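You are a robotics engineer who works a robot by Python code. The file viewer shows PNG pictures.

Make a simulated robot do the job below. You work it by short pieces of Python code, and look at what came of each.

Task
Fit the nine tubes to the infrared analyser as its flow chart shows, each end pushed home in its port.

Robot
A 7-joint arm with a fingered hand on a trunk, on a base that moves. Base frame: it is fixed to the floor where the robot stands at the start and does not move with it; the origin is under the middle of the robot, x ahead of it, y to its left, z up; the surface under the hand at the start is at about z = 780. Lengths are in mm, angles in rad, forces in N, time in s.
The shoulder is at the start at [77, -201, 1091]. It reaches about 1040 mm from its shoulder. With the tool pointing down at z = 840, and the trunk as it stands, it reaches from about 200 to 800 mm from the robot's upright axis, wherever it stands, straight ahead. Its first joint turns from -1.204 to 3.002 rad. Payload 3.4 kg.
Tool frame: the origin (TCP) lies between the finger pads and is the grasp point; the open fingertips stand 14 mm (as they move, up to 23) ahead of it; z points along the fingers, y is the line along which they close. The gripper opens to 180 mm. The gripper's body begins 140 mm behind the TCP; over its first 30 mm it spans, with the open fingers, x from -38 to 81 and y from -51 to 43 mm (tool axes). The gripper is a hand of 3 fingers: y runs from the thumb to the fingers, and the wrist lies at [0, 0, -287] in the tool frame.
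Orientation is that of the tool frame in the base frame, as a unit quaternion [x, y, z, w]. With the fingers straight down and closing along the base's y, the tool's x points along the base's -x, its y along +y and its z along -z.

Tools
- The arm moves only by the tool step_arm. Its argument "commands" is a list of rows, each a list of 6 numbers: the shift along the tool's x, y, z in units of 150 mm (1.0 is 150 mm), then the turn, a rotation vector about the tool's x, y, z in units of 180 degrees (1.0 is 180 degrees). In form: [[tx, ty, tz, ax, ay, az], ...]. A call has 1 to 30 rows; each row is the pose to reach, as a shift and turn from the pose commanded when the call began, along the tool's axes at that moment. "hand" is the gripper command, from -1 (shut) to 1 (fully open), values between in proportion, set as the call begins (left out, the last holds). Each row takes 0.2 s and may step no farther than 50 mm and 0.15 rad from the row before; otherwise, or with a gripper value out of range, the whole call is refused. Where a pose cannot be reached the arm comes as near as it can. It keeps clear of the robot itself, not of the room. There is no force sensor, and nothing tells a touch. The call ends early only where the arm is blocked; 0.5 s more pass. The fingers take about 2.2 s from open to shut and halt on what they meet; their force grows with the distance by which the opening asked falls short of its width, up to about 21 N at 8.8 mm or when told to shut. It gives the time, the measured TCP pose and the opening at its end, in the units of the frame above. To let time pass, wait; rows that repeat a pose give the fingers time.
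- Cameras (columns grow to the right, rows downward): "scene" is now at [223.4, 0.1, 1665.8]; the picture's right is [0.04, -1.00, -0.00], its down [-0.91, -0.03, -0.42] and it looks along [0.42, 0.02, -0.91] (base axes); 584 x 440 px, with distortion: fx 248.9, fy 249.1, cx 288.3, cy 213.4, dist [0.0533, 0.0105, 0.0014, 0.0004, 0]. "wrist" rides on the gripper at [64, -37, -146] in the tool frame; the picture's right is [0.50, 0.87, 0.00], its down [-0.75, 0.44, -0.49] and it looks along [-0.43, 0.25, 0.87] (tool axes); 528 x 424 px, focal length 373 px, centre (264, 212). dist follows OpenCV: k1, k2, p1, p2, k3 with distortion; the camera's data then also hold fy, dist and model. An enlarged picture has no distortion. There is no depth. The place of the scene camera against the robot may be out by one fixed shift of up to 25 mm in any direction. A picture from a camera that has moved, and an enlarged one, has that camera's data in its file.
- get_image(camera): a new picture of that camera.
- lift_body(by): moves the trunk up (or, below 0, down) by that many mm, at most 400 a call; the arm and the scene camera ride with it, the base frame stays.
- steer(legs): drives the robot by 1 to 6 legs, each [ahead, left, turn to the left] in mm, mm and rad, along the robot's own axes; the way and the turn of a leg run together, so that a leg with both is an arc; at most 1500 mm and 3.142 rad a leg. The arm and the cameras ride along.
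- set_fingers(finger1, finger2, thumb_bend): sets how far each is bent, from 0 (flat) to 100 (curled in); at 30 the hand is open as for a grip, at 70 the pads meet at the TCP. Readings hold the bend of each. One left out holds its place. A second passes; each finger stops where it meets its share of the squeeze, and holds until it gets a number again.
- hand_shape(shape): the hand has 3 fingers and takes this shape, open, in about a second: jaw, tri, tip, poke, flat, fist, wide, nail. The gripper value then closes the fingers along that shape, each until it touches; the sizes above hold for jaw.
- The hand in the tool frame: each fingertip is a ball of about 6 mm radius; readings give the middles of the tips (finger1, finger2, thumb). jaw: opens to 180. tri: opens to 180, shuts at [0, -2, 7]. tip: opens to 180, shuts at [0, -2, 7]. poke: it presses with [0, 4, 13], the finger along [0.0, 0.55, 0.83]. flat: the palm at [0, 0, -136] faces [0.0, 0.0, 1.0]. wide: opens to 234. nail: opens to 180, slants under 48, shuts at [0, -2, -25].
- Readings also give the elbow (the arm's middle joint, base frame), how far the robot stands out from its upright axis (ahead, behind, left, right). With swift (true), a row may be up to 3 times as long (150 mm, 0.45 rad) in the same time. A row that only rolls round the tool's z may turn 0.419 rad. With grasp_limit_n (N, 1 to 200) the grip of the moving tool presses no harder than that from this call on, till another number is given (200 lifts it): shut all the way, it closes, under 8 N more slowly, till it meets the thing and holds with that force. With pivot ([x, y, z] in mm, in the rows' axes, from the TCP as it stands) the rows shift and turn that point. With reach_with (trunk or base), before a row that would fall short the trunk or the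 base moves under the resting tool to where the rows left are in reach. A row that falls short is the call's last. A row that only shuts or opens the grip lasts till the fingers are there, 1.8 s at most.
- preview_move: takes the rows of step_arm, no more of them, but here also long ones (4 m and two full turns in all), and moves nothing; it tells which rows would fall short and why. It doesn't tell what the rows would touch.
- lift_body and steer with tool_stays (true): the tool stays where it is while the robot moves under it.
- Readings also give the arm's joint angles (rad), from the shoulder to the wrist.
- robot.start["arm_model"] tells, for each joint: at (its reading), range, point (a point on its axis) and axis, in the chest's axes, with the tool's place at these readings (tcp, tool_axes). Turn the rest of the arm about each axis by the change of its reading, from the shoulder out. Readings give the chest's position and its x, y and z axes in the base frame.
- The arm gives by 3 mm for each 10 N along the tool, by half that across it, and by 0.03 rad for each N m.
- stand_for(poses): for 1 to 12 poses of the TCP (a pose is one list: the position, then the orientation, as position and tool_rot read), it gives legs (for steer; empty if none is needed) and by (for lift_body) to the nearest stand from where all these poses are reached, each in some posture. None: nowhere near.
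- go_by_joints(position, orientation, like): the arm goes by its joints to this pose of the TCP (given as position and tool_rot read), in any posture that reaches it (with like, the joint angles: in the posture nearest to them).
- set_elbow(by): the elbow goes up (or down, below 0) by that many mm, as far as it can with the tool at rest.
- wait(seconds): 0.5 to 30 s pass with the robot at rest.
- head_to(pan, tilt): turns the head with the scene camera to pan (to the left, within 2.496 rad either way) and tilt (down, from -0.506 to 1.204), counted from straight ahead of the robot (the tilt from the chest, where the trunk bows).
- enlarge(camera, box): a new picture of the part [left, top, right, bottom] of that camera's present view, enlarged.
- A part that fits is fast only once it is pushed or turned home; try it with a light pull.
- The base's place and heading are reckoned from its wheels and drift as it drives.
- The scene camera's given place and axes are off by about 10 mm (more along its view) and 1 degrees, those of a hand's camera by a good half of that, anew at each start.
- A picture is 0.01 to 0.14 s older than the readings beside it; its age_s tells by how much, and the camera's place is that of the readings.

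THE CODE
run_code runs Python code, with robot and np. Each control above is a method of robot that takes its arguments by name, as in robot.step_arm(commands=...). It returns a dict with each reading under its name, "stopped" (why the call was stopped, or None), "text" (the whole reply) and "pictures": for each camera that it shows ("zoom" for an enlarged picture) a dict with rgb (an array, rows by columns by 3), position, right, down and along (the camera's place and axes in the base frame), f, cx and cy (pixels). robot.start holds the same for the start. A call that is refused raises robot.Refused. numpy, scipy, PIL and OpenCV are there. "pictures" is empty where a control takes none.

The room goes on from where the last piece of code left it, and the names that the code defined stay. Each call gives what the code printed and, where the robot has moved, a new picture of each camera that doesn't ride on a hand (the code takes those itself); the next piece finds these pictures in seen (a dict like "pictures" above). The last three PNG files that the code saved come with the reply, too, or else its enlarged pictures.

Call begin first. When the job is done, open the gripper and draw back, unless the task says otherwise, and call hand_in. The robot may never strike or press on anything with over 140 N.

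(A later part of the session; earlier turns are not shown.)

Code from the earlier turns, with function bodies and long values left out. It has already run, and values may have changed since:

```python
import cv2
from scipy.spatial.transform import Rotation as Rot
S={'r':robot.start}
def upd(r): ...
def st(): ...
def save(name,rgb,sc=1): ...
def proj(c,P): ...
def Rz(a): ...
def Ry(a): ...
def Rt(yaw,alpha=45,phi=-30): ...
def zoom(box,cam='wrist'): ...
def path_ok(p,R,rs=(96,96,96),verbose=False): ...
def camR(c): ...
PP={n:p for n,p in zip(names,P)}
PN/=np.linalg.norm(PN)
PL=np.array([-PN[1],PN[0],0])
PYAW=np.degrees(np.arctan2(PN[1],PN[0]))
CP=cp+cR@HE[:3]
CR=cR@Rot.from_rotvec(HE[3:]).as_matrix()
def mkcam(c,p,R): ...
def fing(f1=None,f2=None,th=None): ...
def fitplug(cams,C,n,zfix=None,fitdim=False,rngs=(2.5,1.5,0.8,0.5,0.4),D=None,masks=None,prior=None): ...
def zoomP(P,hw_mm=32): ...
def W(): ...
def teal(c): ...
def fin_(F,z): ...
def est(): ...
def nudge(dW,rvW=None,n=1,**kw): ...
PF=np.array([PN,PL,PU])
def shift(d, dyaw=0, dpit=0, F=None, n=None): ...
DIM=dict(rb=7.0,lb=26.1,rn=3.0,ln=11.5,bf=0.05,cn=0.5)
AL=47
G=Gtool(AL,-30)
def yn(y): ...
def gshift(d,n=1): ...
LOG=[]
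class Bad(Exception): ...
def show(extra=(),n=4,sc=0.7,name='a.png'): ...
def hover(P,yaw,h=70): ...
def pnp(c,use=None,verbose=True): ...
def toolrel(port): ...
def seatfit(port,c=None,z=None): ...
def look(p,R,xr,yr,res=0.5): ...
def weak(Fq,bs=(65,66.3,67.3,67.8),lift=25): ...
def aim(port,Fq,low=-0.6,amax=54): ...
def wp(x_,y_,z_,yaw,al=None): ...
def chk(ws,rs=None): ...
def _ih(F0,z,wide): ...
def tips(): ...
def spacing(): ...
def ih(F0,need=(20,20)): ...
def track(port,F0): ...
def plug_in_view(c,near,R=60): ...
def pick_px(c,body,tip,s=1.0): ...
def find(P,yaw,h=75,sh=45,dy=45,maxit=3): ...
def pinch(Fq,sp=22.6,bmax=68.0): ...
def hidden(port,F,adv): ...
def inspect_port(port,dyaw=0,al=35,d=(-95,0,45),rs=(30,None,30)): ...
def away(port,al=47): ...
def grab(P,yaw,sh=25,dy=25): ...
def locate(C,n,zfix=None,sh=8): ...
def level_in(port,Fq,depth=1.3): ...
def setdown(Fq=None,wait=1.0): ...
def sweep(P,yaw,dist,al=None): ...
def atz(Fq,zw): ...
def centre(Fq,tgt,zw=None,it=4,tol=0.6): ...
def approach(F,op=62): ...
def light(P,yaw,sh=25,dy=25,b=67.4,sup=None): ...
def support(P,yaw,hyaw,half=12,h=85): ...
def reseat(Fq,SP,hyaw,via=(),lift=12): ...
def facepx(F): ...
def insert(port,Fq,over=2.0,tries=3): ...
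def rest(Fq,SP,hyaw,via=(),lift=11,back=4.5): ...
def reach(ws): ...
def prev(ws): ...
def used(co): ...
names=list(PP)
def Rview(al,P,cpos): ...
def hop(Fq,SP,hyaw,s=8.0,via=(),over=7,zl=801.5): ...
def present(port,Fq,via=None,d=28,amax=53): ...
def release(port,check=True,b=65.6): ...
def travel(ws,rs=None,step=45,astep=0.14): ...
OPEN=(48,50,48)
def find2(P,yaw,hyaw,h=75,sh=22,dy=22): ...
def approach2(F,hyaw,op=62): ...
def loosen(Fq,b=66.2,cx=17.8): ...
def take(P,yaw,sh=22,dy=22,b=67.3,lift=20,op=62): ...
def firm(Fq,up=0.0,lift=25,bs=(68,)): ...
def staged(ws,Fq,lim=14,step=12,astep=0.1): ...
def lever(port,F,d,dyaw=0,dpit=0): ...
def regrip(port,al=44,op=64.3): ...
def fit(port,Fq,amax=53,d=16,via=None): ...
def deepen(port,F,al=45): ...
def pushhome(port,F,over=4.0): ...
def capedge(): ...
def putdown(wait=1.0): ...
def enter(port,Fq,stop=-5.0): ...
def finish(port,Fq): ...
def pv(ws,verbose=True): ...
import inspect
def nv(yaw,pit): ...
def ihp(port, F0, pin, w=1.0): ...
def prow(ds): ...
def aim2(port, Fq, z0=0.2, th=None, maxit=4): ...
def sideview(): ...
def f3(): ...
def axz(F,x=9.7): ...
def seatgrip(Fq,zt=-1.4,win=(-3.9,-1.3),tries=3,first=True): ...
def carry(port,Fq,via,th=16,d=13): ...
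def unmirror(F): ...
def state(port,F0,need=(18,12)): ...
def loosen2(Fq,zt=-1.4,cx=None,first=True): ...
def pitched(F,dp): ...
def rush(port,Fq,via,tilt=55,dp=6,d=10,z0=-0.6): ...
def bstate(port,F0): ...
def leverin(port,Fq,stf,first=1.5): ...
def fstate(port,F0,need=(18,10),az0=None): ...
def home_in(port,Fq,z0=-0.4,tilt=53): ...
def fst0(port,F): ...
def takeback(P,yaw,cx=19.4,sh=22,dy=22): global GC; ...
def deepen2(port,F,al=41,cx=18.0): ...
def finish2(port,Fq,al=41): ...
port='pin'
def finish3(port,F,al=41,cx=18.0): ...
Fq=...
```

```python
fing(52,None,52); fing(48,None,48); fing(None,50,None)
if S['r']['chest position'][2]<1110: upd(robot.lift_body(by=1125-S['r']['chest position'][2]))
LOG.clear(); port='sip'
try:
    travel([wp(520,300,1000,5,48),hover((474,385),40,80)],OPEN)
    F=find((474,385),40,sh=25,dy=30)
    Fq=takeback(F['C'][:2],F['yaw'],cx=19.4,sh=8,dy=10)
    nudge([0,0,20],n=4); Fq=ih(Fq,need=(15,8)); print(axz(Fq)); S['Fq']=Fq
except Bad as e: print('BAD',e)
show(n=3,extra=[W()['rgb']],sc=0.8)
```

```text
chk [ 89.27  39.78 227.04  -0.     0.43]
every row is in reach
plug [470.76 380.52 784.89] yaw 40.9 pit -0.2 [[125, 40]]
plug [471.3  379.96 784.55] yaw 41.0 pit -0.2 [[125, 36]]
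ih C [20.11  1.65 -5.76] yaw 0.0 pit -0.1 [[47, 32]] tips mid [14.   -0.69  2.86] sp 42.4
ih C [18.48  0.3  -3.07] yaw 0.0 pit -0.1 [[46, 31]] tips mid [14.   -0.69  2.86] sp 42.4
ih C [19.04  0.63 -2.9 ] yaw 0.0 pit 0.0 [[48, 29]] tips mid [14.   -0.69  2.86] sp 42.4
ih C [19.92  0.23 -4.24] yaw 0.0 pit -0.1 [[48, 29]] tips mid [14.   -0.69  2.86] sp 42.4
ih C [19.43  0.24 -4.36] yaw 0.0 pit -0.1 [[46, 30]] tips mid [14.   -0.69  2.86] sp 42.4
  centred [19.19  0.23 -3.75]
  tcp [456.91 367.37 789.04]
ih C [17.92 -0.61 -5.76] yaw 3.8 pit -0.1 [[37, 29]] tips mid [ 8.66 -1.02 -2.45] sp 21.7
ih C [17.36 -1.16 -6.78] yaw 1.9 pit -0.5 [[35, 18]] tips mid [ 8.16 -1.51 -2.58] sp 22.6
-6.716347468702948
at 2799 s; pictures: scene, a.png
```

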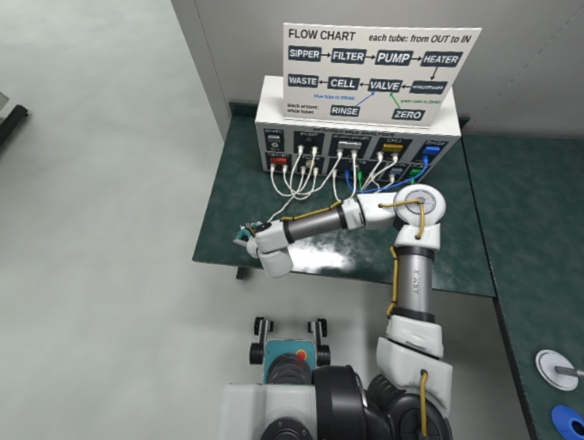

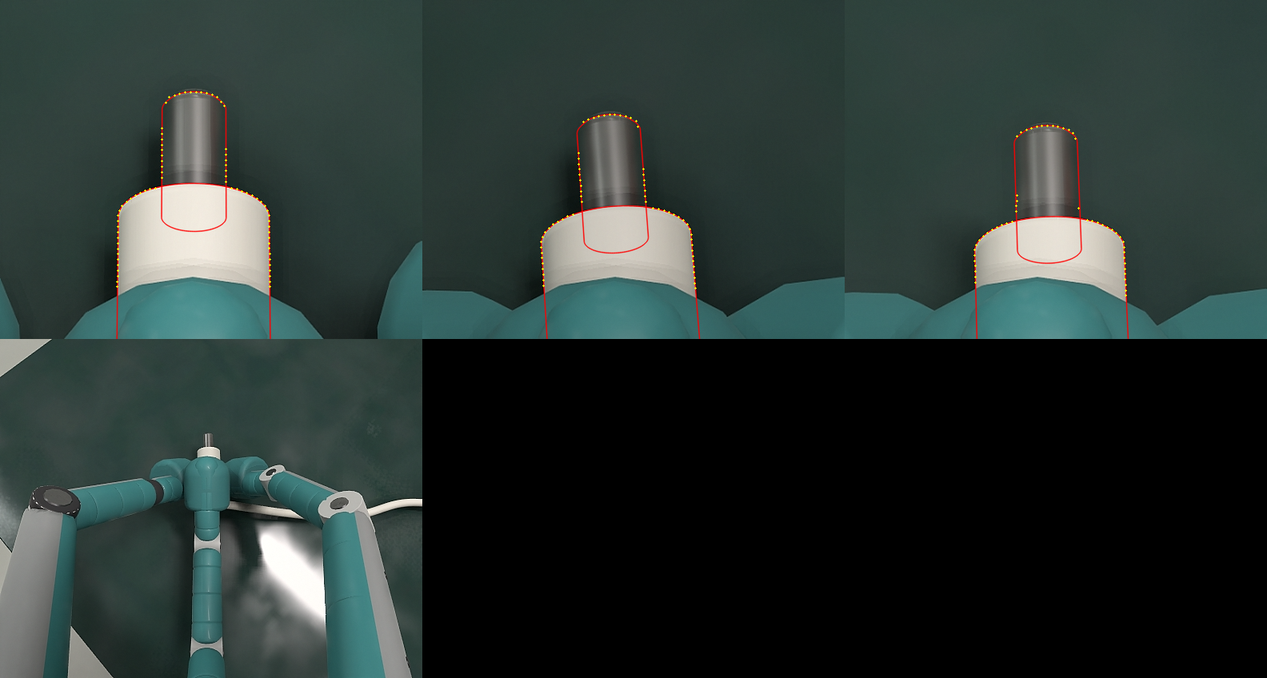

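```python
src=inspect.getsource(home_in).replace('abs(axz(Fq)+3.3)>3.8','not -8.3<axz(Fq)<0.5'); exec(src)
LOG.clear(); S['az']=axz(Fq)
try:
    ws=[wp(505,375,840,32),wp(550,350,900,16)]
    r=pv(chk(ws))
    if 'every row' not in r['text']: raise Bad('reach')
    Fq=staged(ws,Fq,lim=5,step=22,astep=0.12); S['az']=axz(Fq)
    if S['az']<-7.6: raise Bad('sinking')
    Fq=rush(port,Fq,[wp(620,305,950,0)],dp=0.5,tilt=53)
except Bad as e: print('BAD',e)
Fq=S['Fq']; show(n=5,extra=[W()['rgb']],sc=0.9)
```

```text
chk [165.98  32.84 181.35  -0.     0.47]
every row is in reach
ih C [17.44 -1.17 -7.05] yaw 1.3 pit -0.5 [[35, 41]] tips mid [ 8.16 -1.51 -2.58] sp 22.6
ih C [17.37 -1.19 -7.  ] yaw 1.1 pit -0.7 [[35, 38]] tips mid [ 8.16 -1.51 -2.58] sp 22.6
chk [ 19.04 127.55 191.63  -0.     0.58]
every row is in reach
t 2804.2 C [17.33 -1.19 -7.03] yaw 1.0 pit -0.3 [[35, 42]] az -7.0 | tip [-12.24  -0.33   0.67] ang [-0.36  0.31] m 2 tool [-54.2    1.44   7.39]
t 2805.0 C [17.37 -1.19 -7.05] yaw 1.0 pit -1.0 [[35, 34]] az -6.9 | tip [-2.74  0.88 -2.05] ang [-0.39 -1.01] m 1 tool [-44.67   2.67   5.43]
   rate 0.0 [ 2.14 -0.88  1.45] 
t 2805.6 C [17.37 -1.19 -7.06] yaw 0.9 pit -1.0 [[35, 32]] az -6.9 | tip [-2.35 -0.19 -1.78] ang [-0.41 -0.97] m 1 tool [-44.29   1.58   5.68]
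   rate 0.0 [1.75 0.19 1.18] 
t 2806.2 C [17.37 -1.18 -7.05] yaw 0.9 pit -0.9 [[35, 38]] az -6.9 | tip [-4.36 -0.16 -0.67] ang [-0.44 -0.77] m 1 tool [-46.3    1.63   6.68]
   rate 0.0 [3.76 0.16 0.07] 
t 2806.4 C [17.37 -1.18 -7.06] yaw 0.9 pit -0.9 [[35, 39]] az -6.9 | tip [-4.38 -0.28 -0.76] ang [-0.45 -0.81] m 1 tool [-46.33   1.51   6.61]
   rate 0.1 [3.78 0.28 0.13] 
t 2806.9 C [17.36 -1.19 -7.04] yaw 0.9 pit -1.0 [[35, 35]] az -6.9 | tip [-3.42 -0.36 -0.67] ang [-0.44 -0.85] m 1 tool [-45.35   1.45   6.7 ]
   rate 0.0 [2.82 0.36 0.07] 
t 2807.3 C [17.36 -1.19 -7.05] yaw 0.9 pit -1.0 [[35, 35]] az -6.9 | tip [-3.31 -0.18 -0.32] ang [-0.37 -0.95] m 1 tool [-45.24   1.56   7.12]
   rate 0.0 [ 2.71  0.18 -0.28] 
BAD aim
at 2807 s; pictures: scene, a.png
```

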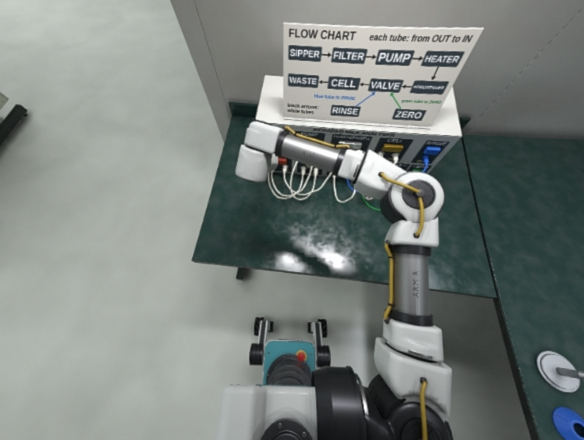

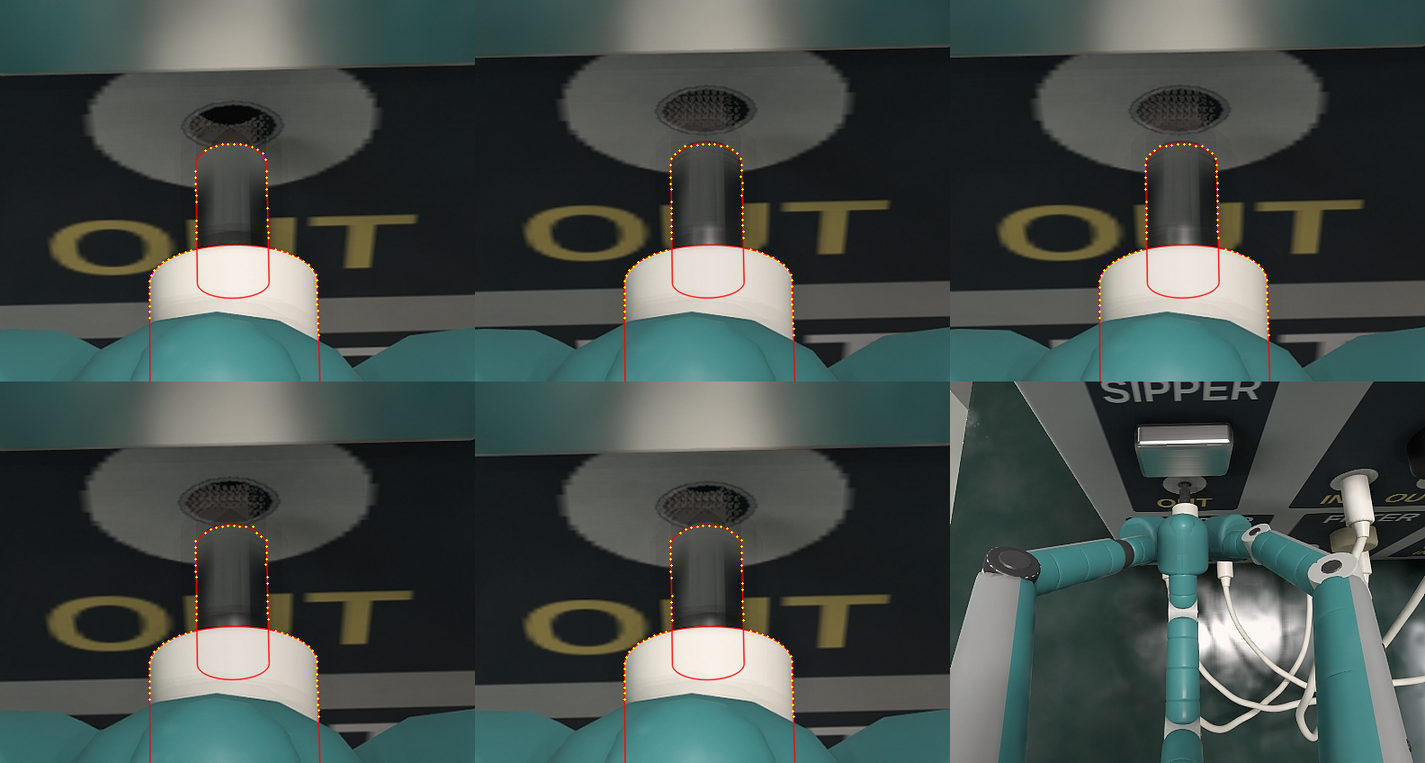

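```python
LOG.clear(); u0=facepx(Fq)
try:
    for d in([2.3,0.15,0],[1.3,0,0],[1.3,0,0],[1.3,0,0]):
        shift(d); Fq=fst0(port,Fq); sl=(facepx(Fq)-u0)[1]/13.5; print('   slip %.1f'%sl)
        if sl>0.8 and Fq['rel'][0]<1.5: raise Bad('contact')
        if Fq['rel'][0]>1.8: break
except Bad as e: print('BAD',e)
show(n=3,sc=1.0)
```

```text
t 2807.8 C [17.34 -1.19 -7.02] yaw 0.9 pit -0.8 [[35, 36]] az -6.9 | tip [-0.89  0.05  0.12] ang [-0.5  -0.73] m 1 tool [-42.8    1.91   7.42]
   slip -0.0
t 2808.3 C [17.35 -1.2  -7.03] yaw 1.0 pit -0.9 [[35, 33]] az -6.9 | tip [-0.07  0.13 -0.03] ang [-0.43 -0.8 ] m 1 tool [-42.     1.94   7.3 ]
   slip -0.0
t 2809.0 C [17.28 -1.29 -7.01] yaw 0.4 pit -0.9 [[35, 23]] az -6.9 | tip [ 1.63  0.07 -0.11] ang [-0.98 -0.78] m 1 tool [-40.22   2.21   7.2 ]
   slip 0.0
t 2809.7 C [17.16 -1.35 -7.07] yaw -0.1 pit -1.5 [[32, 21]] az -6.9 | tip [ 3.67 -0.03 -1.1 ] ang [-1.47 -1.42] m 1 tool [-38.05   2.36   6.54]
   slip 0.2
at 2810 s; pictures: scene, a.png
```

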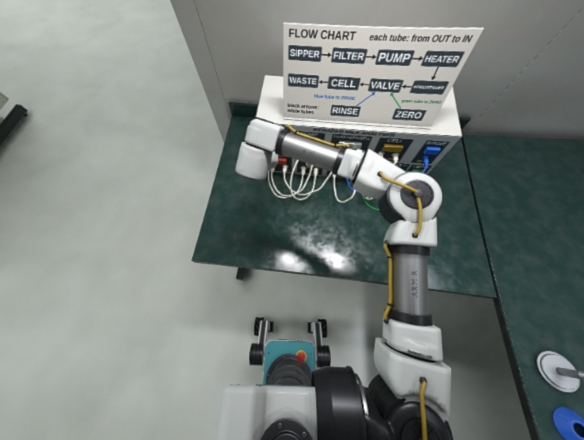

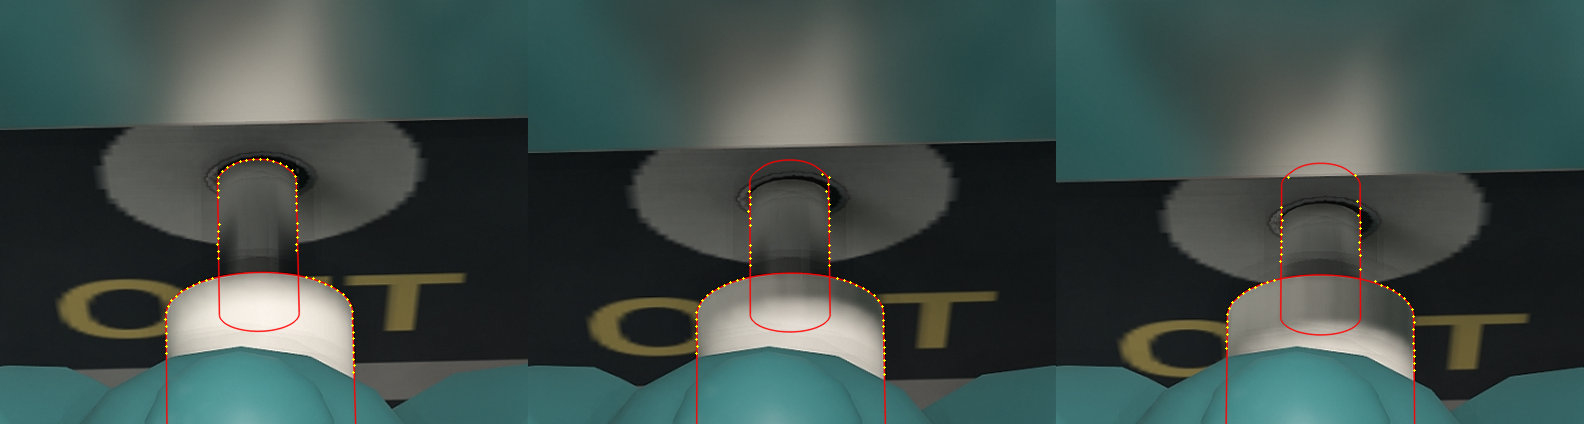

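```python
LOG.clear()
try:
    for d in([2.0,-0.5,0],[2.2,-0.2,0]):
        shift(d); Fq=fst0(port,Fq)
    if Fq['C'][0]<15.5: raise Bad('slip')
    ok=finish3(port,Fq)
except Bad as e: print('BAD',e)
show(n=6,sc=0.8)
```

```text
t 2810.2 C [17.17 -1.22 -7.14] yaw 0.6 pit -1.9 [[31, 15]] az -6.9 | tip [ 4.67  0.44 -0.41] ang [-0.76 -1.82] m 1 tool [-37.07   2.4    7.48]
pnp: nothing
t 2810.9 C [17.14 -1.06 -7.21] yaw 1.5 pit -2.6 [[33, 8]] az -6.9 | tip [ 7.45 -1.31 -1.38] ang [ 0.14 -2.44] m 0 tool [-34.26   0.09   6.85]
face [-4.01  0.74 -0.84] ang [-5.25  1.15] tool [-36.69   1.47   1.81] C [19.3  0.4 -4.9] [[44, 4]] 1
face [-4.22  0.68 -0.79] ang [-5.34  1.77] tool [-34.7    2.39   0.  ] C [17.27 -0.55 -2.98] [[41, 6]] 1
face [-5.2   0.24 -1.15] ang [-2.31  4.69] tool [-34.54   2.03  -0.05] C [16.03 -1.32 -3.81] [[35, 10]] 1
face [-2.87  0.17 -1.  ] ang [-2.44  4.44] tool [-31.9    2.13   0.7 ] C [15.66 -1.47 -4.31] [[33, 4]] 1
[  9.34 -11.19  -1.54   9.7   10.85  -1.89]
sip seat: face [-0.37 -0.24  0.01] ang [-0.17  0.15] [[130, 0]] marks 1
sip LATCHED
at 2826 s; pictures: scene, a.png
```

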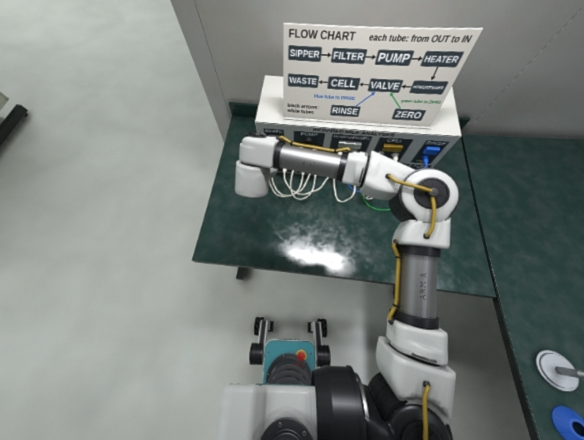

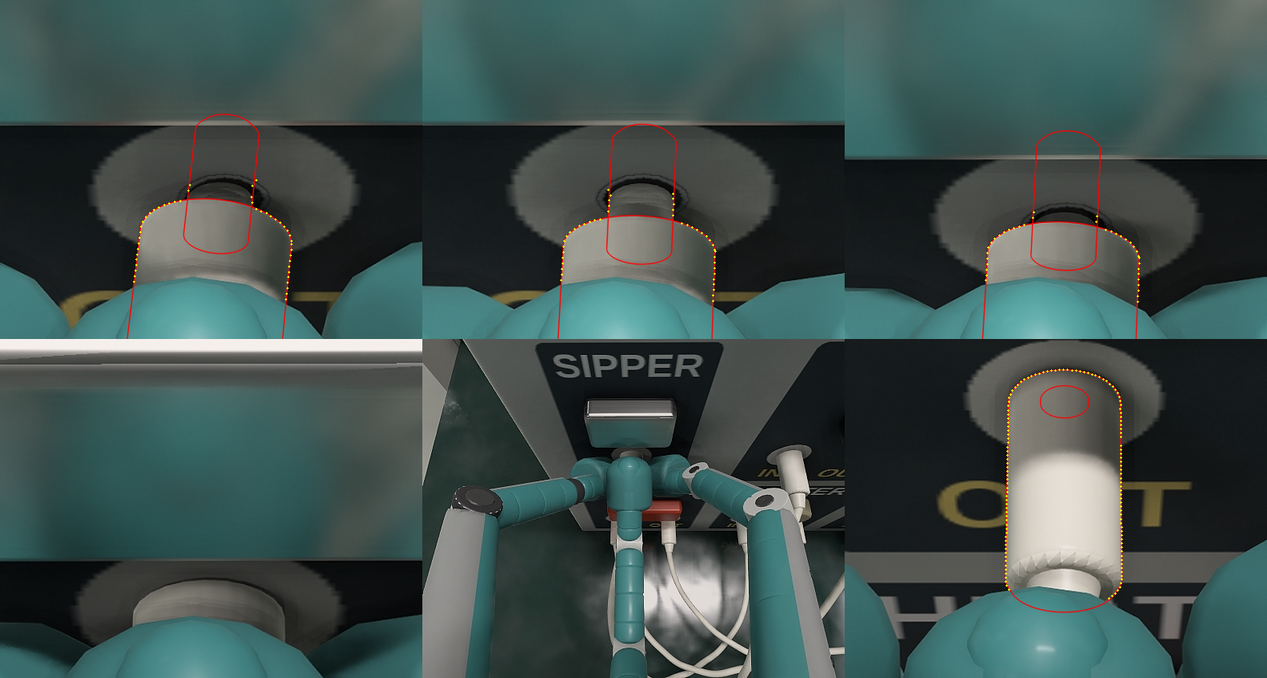

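```python
away(port)
if S['r']['chest position'][2]<1110: upd(robot.lift_body(by=1125-S['r']['chest position'][2]))
def seat2(port,c):
    z=zoomP(PP[port]-14*PN,26); z=mkcam(z,c['position'],camR(c)); m=teal(z); best=None
    v=PP[port]-13*PN-c['position']; v/=np.linalg.norm(v); l=np.cross(v,PN); l/=np.linalg.norm(l); w=np.cross(PN,l)
    def pr(C,n): d=C+13.05*n-PP[port]; return np.r_[(d@w)*2.0,(d@l)*0.15,(n@w)*12]
    for g0 in(0,2,4.5):
        try: F=fitplug([z],PP[port]-(13.05+g0)*PN,PN,rngs=(1.2,0.6,0.35),masks=[m],D=dict(DIM,ln=0.6,cn=0.1),prior=pr)
        except ValueError: continue
        F['score']=F['inl'][0][0]
        if best is None or F['score']>best['score']: best=F
    if best is None: return None
    F=fin_(best,z); d=F['C']+13.05*F['n']-PP[port]
    return dict(gap=d@PN,off=d@l,tilt=np.degrees(F['n']@l),inl=F['inl'][0][0],im=F['im'],raw=z['rgb'],l=PF@l)
RES2={n:[] for n in names}
def shoot(ports):
    upd(robot.wait(seconds=0.5)); c=W(); tm=cv2.dilate(teal(c).astype(np.uint8),np.ones((9,9)))>0; c,ob,dx=pnp(c,verbose=False); out=[]
    for n in ports:
        u=proj(c,PP[n]-14*PN)
        if not(30<u[0]<498 and 25<u[1]<400) or tm[int(u[1]),int(u[0])]: continue
        r=seat2(n,c)
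        if r: RES2[n].append(r); out.append('%s gap %.2f tilt %.2f inl %d'%(n,r['gap'],r['tilt'],r['inl']))
    print('marks',len(ob),'|','; '.join(out)); return c['rgb']
def viewpose(T,dyaw,al,D):
    R=Rt(PYAW+dyaw,al); Rc=R@CR; ray_=Rc@np.array([0,(95-212)/373,1.]); ray_/=np.linalg.norm(ray_); return T-D*ray_-R@CP,R
plan=[]
for T,ports in(((PP['sip']+PP['pin'])/2,['sip','pin','pout']),((PP['pout']+PP['hout'])/2,['pin','pout','hin','hout']),((PP['cin']+PP['rinse'])/2,['cin','cout','rinse'])):
    for dy in(-40,40):
        p,R=viewpose(T,dy,25,310); print(ports[0],dy,p,np.array(path_ok(p,R,(48,50,48)))); plan.append((p,R,ports,dy))
```

```text
sip -40 [ 642.45  325.13 1005.04] [ 45.36 170.24 260.63   0.     0.02]
sip 40 [ 625.09  142.78 1005.04] [ 48.03 170.24 234.54   0.     0.45]
pin -40 [ 628.88  157.97 1005.17] [ 45.47 170.37 232.13   0.     0.25]
pin 40 [ 611.52  -24.38 1005.17] [ 48.14 170.37 234.71   0.     0.43]
cin -40 [ 610.09  -76.65 1005.21] [ 45.37 170.41 232.04   0.     0.26]
cin 40 [ 592.73 -259.01 1005.21] [ 48.04 170.41 251.13   0.     0.42]
at 2829 s; pictures: scene
```

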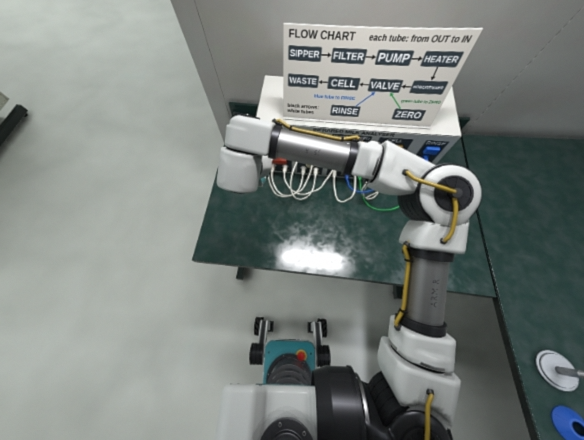

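```python
ims=[]
groups=[((PP['sip']+PP['pin'])/2,['sip','pin','pout']),((PP['pout']+PP['hout'])/2,['pin','pout','hin','hout']),((PP['cin']+PP['rinse'])/2,['cin','cout','rinse'])]
seq=[(0,-28),(1,-38),(2,-38),(2,38),(1,38),(0,38)]
for gi,dy in seq:
    T,ports=groups[gi]; p,R=viewpose(T,dy,28,330)
    try: travel([(p,R)],OPEN); ims.append(shoot(ports))
    except Bad as e: print('BAD',e,gi,dy)
show(n=0,extra=ims,sc=0.9)
up=['sip','pin','pout','hin','hout','cin','cout','rinse']
rows=[np.hstack([cv2.resize(RES2[n][k]['raw'],(200,160)) if len(RES2[n])>0 else np.zeros((160,200,3),np.uint8) for n in up]) for k in(0,-1)]
save('b.png',np.vstack(rows))
```

```text
chk [ 77.83 191.47 297.63  -0.     0.16]
every row is in reach
marks 3 | sip gap -0.43 tilt 0.09 inl 132; pin gap -0.40 tilt 0.03 inl 133; pout gap -0.42 tilt 0.05 inl 134
chk [ 58.51 191.6  254.99  -0.     0.24]
every row is in reach
marks 4 | pin gap -0.60 tilt -0.06 inl 63; pout gap -0.35 tilt 0.02 inl 134; hin gap -0.51 tilt -0.01 inl 132; hout gap -0.47 tilt -0.03 inl 133
chk [ 58.41 191.64 254.91  -0.     0.26]
every row is in reach
marks 5 | cin gap -0.38 tilt 0.03 inl 132; cout gap -0.45 tilt -0.03 inl 131; rinse gap -0.54 tilt 0.09 inl 138
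chk [ 60.9  191.64 275.38  -0.     0.27]
every row is in reach
marks 6 | cin gap -0.35 tilt 0.04 inl 129; cout gap -0.40 tilt 0.07 inl 129
chk [ 61.   191.31 257.33  -0.     0.54]
every row is in reach
marks 5 | pin gap -0.34 tilt 0.08 inl 124; pout gap -0.33 tilt 0.02 inl 134; hin gap -0.46 tilt 0.11 inl 126; hout gap -0.44 tilt 0.02 inl 94
chk [ 59.87 191.47 256.42  -0.     0.45]
every row is in reach
marks 6 | sip gap -0.52 tilt 0.11 inl 132; pin gap -0.42 tilt 0.14 inl 126; pout gap -0.66 tilt 0.07 inl 43
at 2843 s; pictures: scene, a.png, b.png
```

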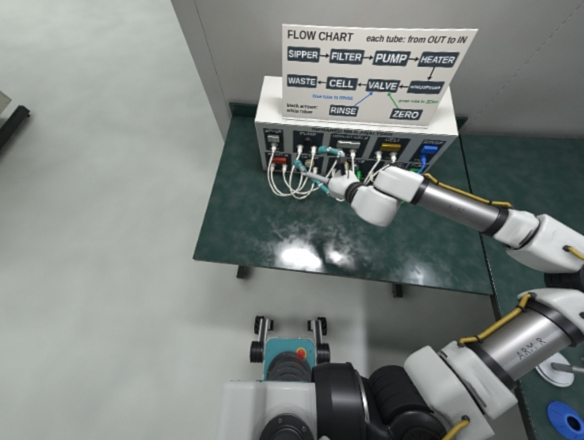

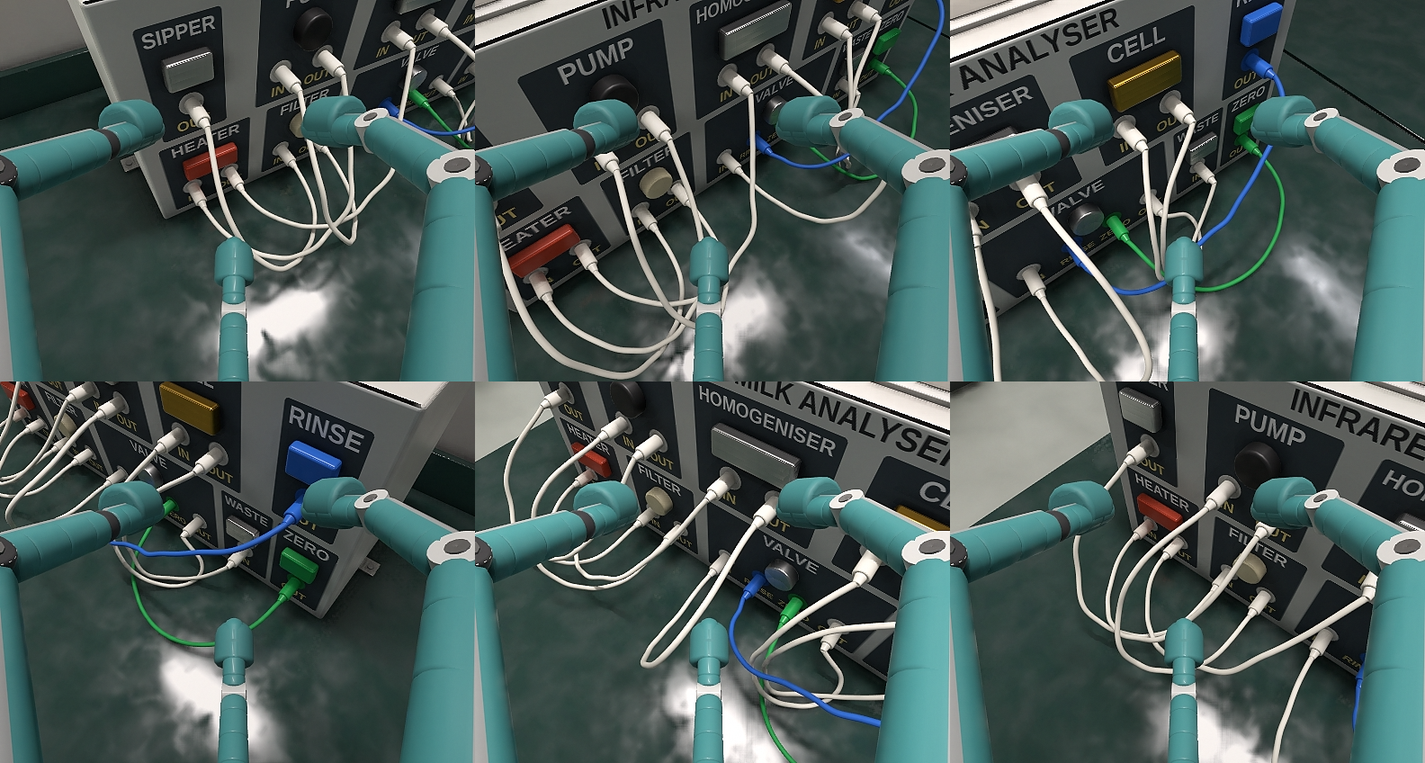

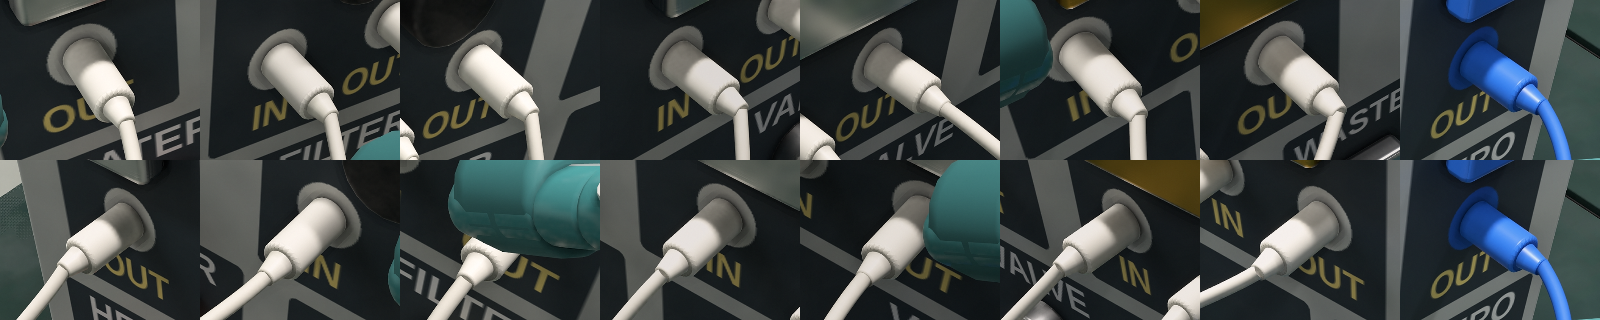

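```python
ims=[]; low=['hein','heout','fin','fout','vin','vr','vz','vout','win','zout']
def upT(y): return PP['hin']+PL*(y-PP['hin'][1])
for y,dy in[(250,35),(260,-25),(140,-35),(20,-35),(-90,-35),(-210,-30),(-240,35),(-110,35),(0,35),(120,35)]:
    p,R=viewpose(upT(y),dy,28,330)
    try: travel([(p,R)],OPEN); ims.append(shoot([n for n in low if abs(PP[n][1]-y)<135]+(['rinse'] if y==-240 else [])))
    except Bad as e: print('BAD',e,y,dy)
for n in names:
    g=[r for r in RES2[n] if r['inl']>=95]; print(n,[(round(r['gap'],2),round(r['tilt'],2)) for r in g])
bestim=lambda n,k: sorted(RES2[n],key=lambda r:-r['inl'])[min(k,len(RES2[n])-1)]['raw']
save('b.png',np.vstack([np.hstack([cv2.resize(bestim(n,k),(264,212)) for n in grp]) for grp in(low[:5],low[5:]) for k in(0,1)]))
```

```text
chk [ 63.33 190.04 261.17  -0.     0.42]
every row is in reach
marks 6 | hein gap -0.36 tilt -0.01 inl 127; heout gap -0.41 tilt 0.05 inl 106; fin gap -0.46 tilt 0.12 inl 135
chk [ 81.63 191.46 308.33  -0.     0.11]
every row is in reach
marks 3 | hein gap -0.50 tilt 0.00 inl 133; heout gap -0.43 tilt -0.07 inl 115; fin gap -0.48 tilt -0.05 inl 104
chk [ 64.51 191.54 268.7   -0.     0.17]
every row is in reach
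marks 4 | heout gap -0.45 tilt -0.04 inl 135; fin gap -0.47 tilt 0.14 inl 125; fout gap -0.47 tilt 0.02 inl 136
chk [ 64.51 191.54 266.94  -0.     0.29]
every row is in reach
marks 6 | fout gap -0.44 tilt -0.00 inl 105; vin gap -0.41 tilt -0.00 inl 124; vr gap -0.43 tilt -0.16 inl 136; vz gap -0.53 tilt -0.06 inl 124
chk [ 64.51 190.55 266.31  -0.     0.31]
every row is in reach
marks 5 | vin gap -0.40 tilt 0.06 inl 136; vr gap -0.47 tilt -0.00 inl 136; vz gap -0.45 tilt -0.04 inl 76; vout gap -0.50 tilt 0.02 inl 134; win gap -0.45 tilt 0.02 inl 83
chk [ 66.38 191.54 272.82  -0.     0.3 ]
every row is in reach
marks 7 | vout gap -0.43 tilt 0.04 inl 104; win gap -0.42 tilt 0.05 inl 133; zout gap -0.43 tilt 0.25 inl 110
chk [ 73.69 188.83 290.58  -0.     0.28]
every row is in reach
marks 5 | vout gap -0.42 tilt -0.08 inl 45; win gap -0.39 tilt 0.00 inl 129; zout gap -0.43 tilt 0.14 inl 132; rinse gap -0.53 tilt 0.09 inl 131
chk [ 65.82 191.54 270.02  -0.     0.71]
every row is in reach
marks 5 | vr gap -0.22 tilt 0.09 inl 107; vz gap -0.34 tilt -0.01 inl 65; vout gap -0.39 tilt 0.02 inl 134; win gap -0.40 tilt 0.10 inl 119
chk [ 66.83 191.37 269.14  -0.     0.56]
every row is in reach
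marks 8 | fout gap -0.37 tilt -0.12 inl 86; vin gap -0.40 tilt -0.10 inl 133; vr gap -0.36 tilt 0.06 inl 133; vz gap -0.38 tilt -0.03 inl 67; vout gap -0.41 tilt -0.02 inl 135
chk [ 65.44 191.16 267.45  -0.     0.45]
every row is in reach
marks 2 | fin gap -0.13 tilt -0.00 inl 129; fout gap -0.21 tilt -0.02 inl 132; vin gap -0.24 tilt 0.08 inl 134; vr gap -0.30 tilt 0.08 inl 119
sip [(np.float64(-0.43), np.float64(0.09)), (np.float64(-0.52), np.float64(0.11))]
pin [(np.float64(-0.4), np.float64(0.03)), (np.float64(-0.34), np.float64(0.08)), (np.float64(-0.42), np.float64(0.14))]
pout [(np.float64(-0.42), np.float64(0.05)), (np.float64(-0.35), np.float64(0.02)), (np.float64(-0.33), np.float64(0.02))]
hin [(np.float64(-0.51), np.float64(-0.01)), (np.float64(-0.46), np.float64(0.11))]
hout [(np.float64(-0.47), np.float64(-0.03))]
cin [(np.float64(-0.38), np.float64(0.03)), (np.float64(-0.35), np.float64(0.04))]
cout [(np.float64(-0.45), np.float64(-0.03)), (np.float64(-0.4), np.float64(0.07))]
rinse [(np.float64(-0.54), np.float64(0.09)), (np.float64(-0.53), np.float64(0.09))]
hein [(np.float64(-0.36), np.float64(-0.01)), (np.float64(-0.5), np.float64(0.0))]
heout [(np.float64(-0.41), np.float64(0.05)), (np.float64(-0.43), np.float64(-0.07)), (np.float64(-0.45), np.float64(-0.04))]
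fin [(np.float64(-0.46), np.float64(0.12)), (np.float64(-0.48), np.float64(-0.05)), (np.float64(-0.47), np.float64(0.14)), (np.float64(-0.13), np.float64(-0.0))]
fout [(np.float64(-0.47), np.float64(0.02)), (np.float64(-0.44), np.float64(-0.0)), (np.float64(-0.21), np.float64(-0.02))]
vin [(np.float64(-0.41), np.float64(-0.0)), (np.float64(-0.4), np.float64(0.06)), (np.float64(-0.4), np.float64(-0.1)), (np.float64(-0.24), np.float64(0.08))]
vr [(np.float64(-0.43), np.float64(-0.16)), (np.float64(-0.47), np.float64(-0.0)), (np.float64(-0.22), np.float64(0.09)), (np.float64(-0.36), np.float64(0.06)), (np.float64(-0.3), np.float64(0.08))]
vz [(np.float64(-0.53), np.float64(-0.06))]
vout [(np.float64(-0.5), np.float64(0.02)), (np.float64(-0.43), np.float64(0.04)), (np.float64(-0.39), np.float64(0.02)), (np.float64(-0.41), np.float64(-0.02))]
win [(np.float64(-0.42), np.float64(0.05)), (np.float64(-0.39), np.float64(0.0)), (np.float64(-0.4), np.float64(0.1))]
zout [(np.float64(-0.43), np.float64(0.25)), (np.float64(-0.43), np.float64(0.14))]
at 2864 s; pictures: scene, b.png
```

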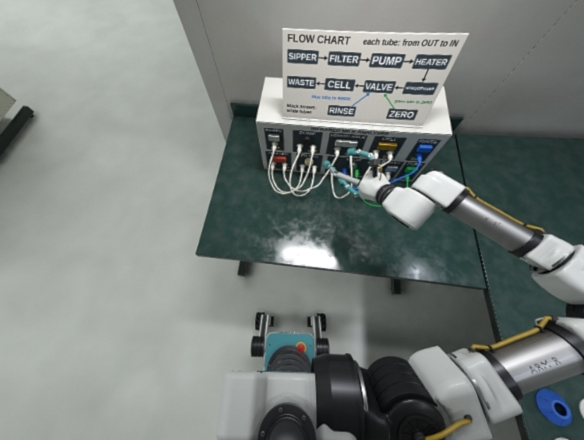

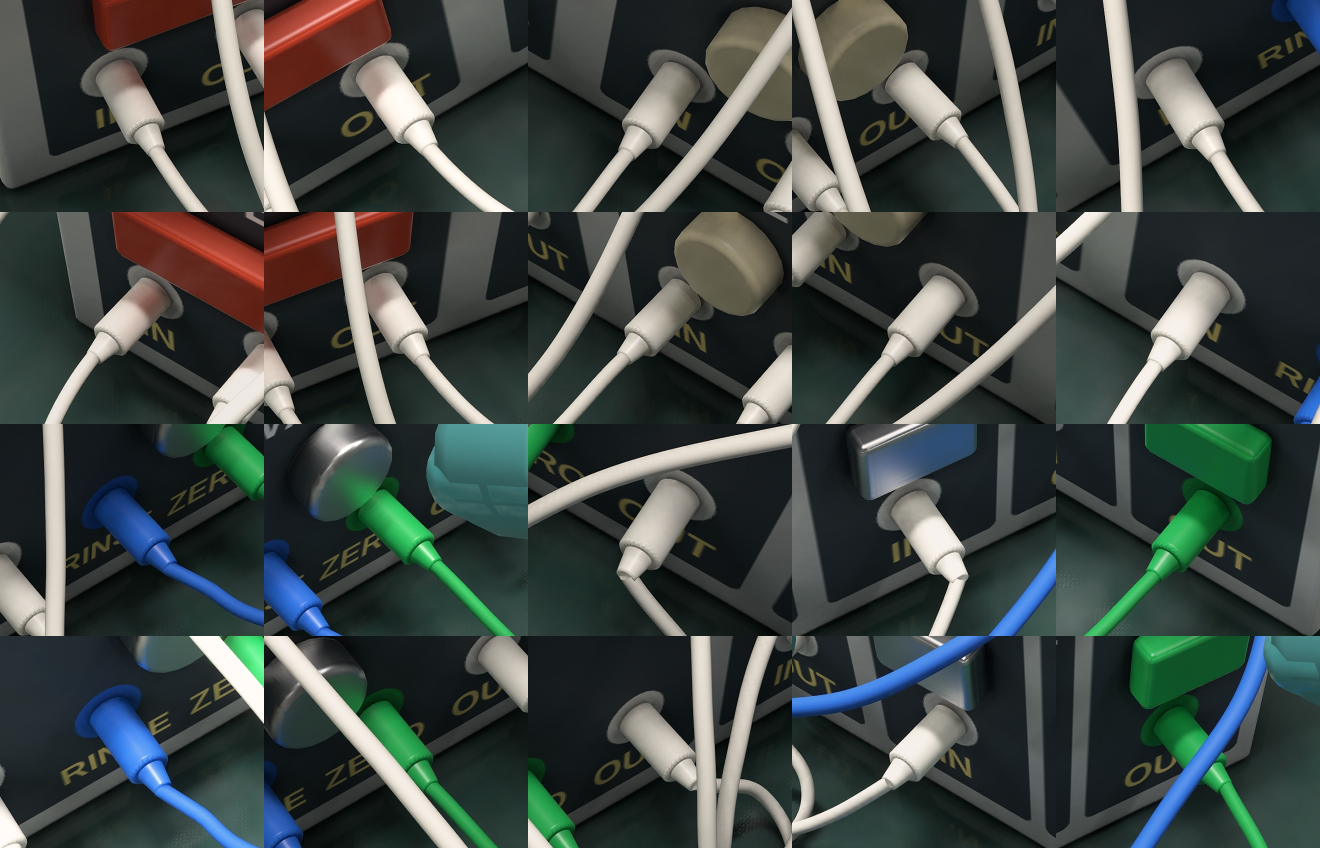

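```python
ims=[]
for y,dy in((200,20),(160,-20),(-120,10)):
    R=Rt(PYAW+dy,22); T=upT(y)-[0,0,70]-60*PN; Rc=R@CR; ray_=Rc@np.array([0,(120-212)/373,1.]); ray_/=np.linalg.norm(ray_); p=T-350*ray_-R@CP
    try:
        travel([(p,R)],OPEN); fing(30,30,30) if False else None; upd(robot.wait(seconds=0.5)); ims.append(zoom([120,0,408,231])['rgb'])
    except Bad as e: print('BAD',e,y)
save('a.png',np.hstack(ims),1.0)
travel([wp(480,-120,1080,10,50),wp(400,-220,1100,10,65)],OPEN)
upd(robot.hand_shape(shape='jaw')); upd(robot.step_arm(commands=[[0,0,0,0,0,0]],hand=1.0)); upd(robot.wait(seconds=5))
z=robot.enlarge(camera='scene',box=[245,15,485,215])['pictures']['zoom']; save('b.png',z['rgb'],2.2); st()
```

```text
chk [ 97.96 131.58 226.77  -0.     0.02]
every row is in reach
chk [163.01 131.58 226.81  -0.     0.17]
every row is in reach
chk [172.48 131.58 226.36 -28.35   0.02]
BAD path -120
chk [173.99 172.23 304.53  -0.     0.14]
every row is in reach
t 2878.4 pos [398.1, -221.7, 1100.7] q [0.962, -0.169, 0.2, -0.073] w 179.6 J [2.597, 1.592, -1.824, 1.936, -1.436, 1.766, -0.84] elbow [28.2, -384.7, 1162.6]
at 2878 s; pictures: scene, a.png, b.png
```

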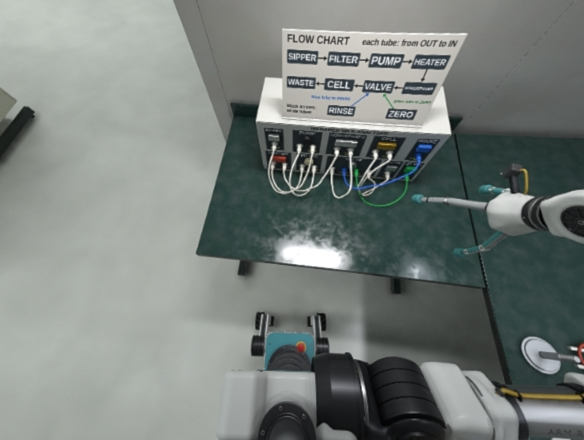

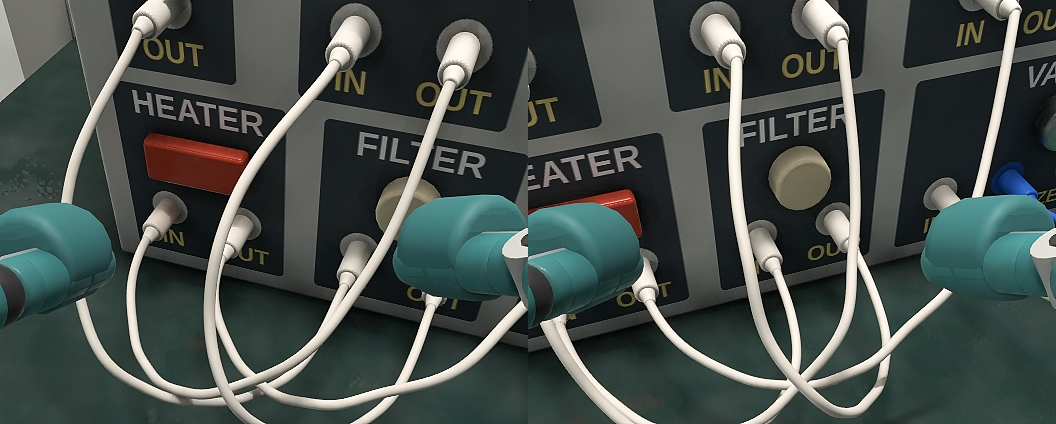

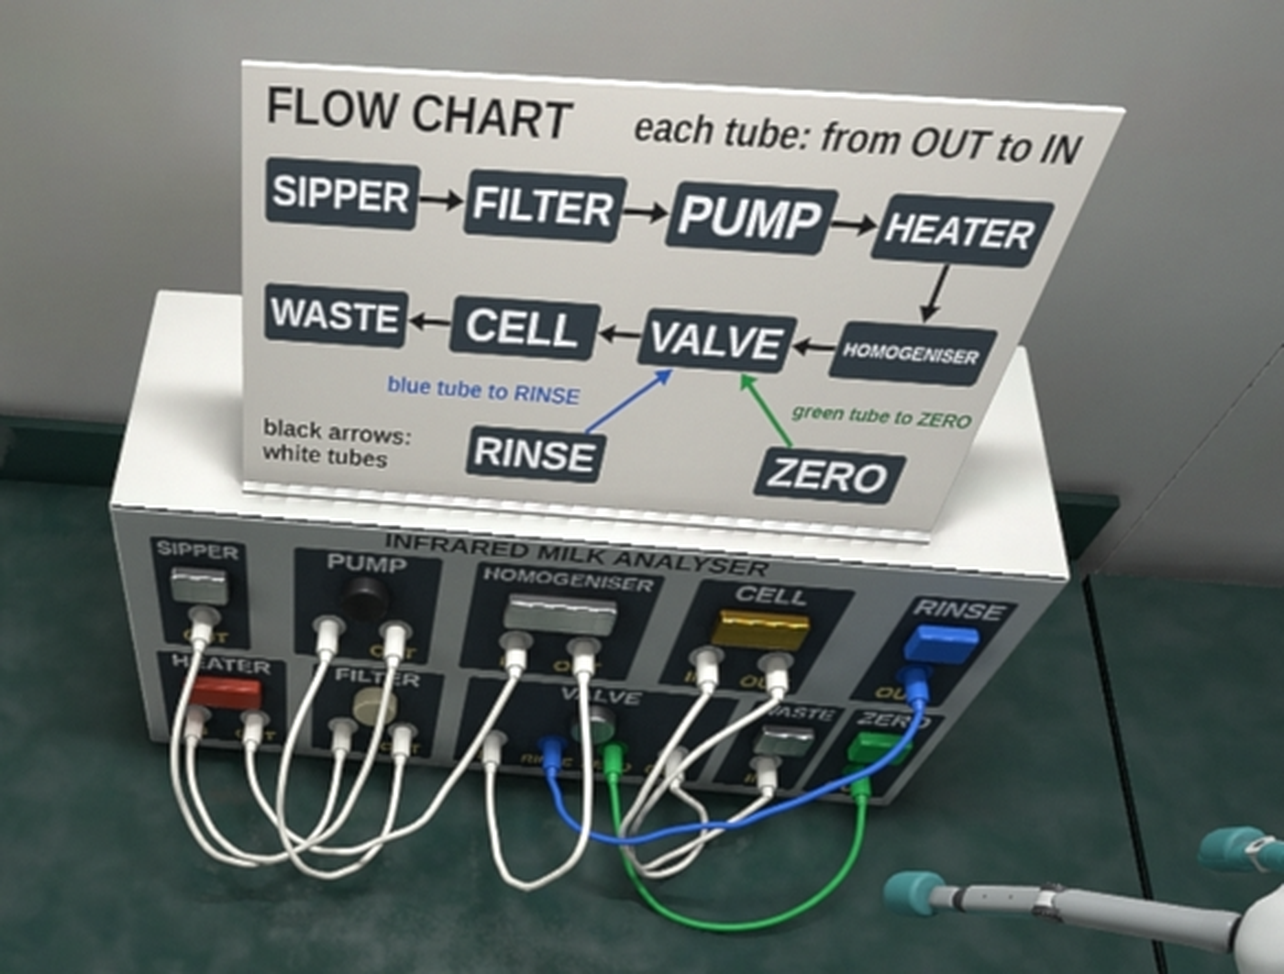

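```python
fing(48,50,48); ims=[]
for dy,al in((42,20),(-35,22)):
    R=Rt(PYAW+dy,al); T=upT(-125)-[0,0,65]-75*PN; Rc=R@CR; ray_=Rc@np.array([0,(115-212)/373,1.]); ray_/=np.linalg.norm(ray_); p=T-360*ray_-R@CP
    try:
        travel([(p,R)],OPEN); upd(robot.wait(seconds=0.5)); ims.append(zoom([130,0,398,215])['rgb'])
    except Bad as e: print('BAD',e,dy)
save('a.png',np.hstack(ims),1.5)
```

```text
chk [147.45 131.4  218.61  -0.     0.4 ]
every row is in reach
chk [158.61 135.12 224.14 -25.74   0.02]
BAD path -35
at 2882 s; pictures: scene, a.png
```

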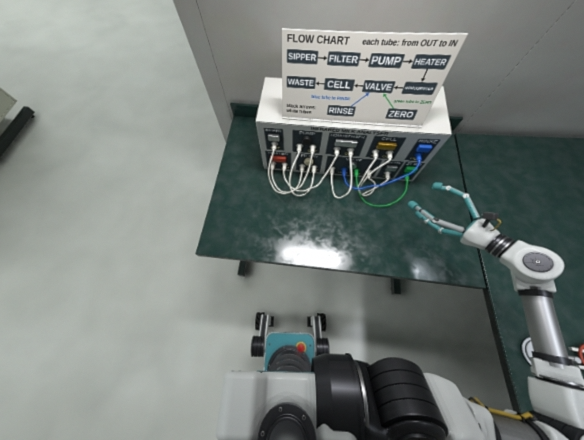

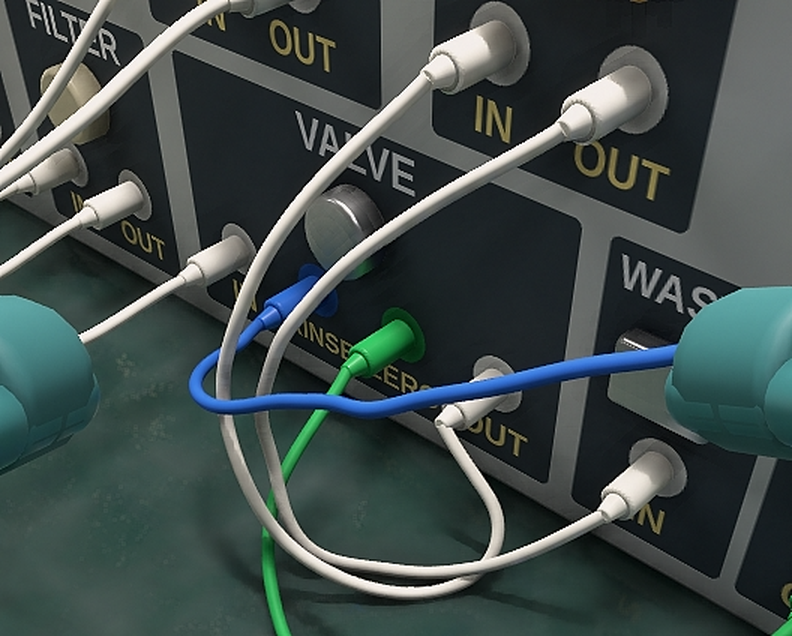

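```python
travel([wp(430,-240,1060,20,45),wp(400,-220,1100,10,65)],OPEN)
upd(robot.hand_shape(shape='jaw')); upd(robot.step_arm(commands=[[0,0,0,0,0,0]],hand=1.0)); upd(robot.wait(seconds=5))
z=robot.enlarge(camera='scene',box=[250,110,460,220])['pictures']['zoom']; save('b.png',z['rgb'],2.0); st()
```

```text
chk [168.07 166.48 272.69  -0.     0.51]
every row is in reach
t 2890.6 pos [400.3, -220.1, 1101.3] q [0.961, -0.168, 0.205, -0.074] w 180.1 J [2.262, 1.592, -1.489, 1.939, -1.433, 1.754, -0.838] elbow [29.6, -386.8, 1161.9]
at 2891 s; pictures: scene, b.png
```

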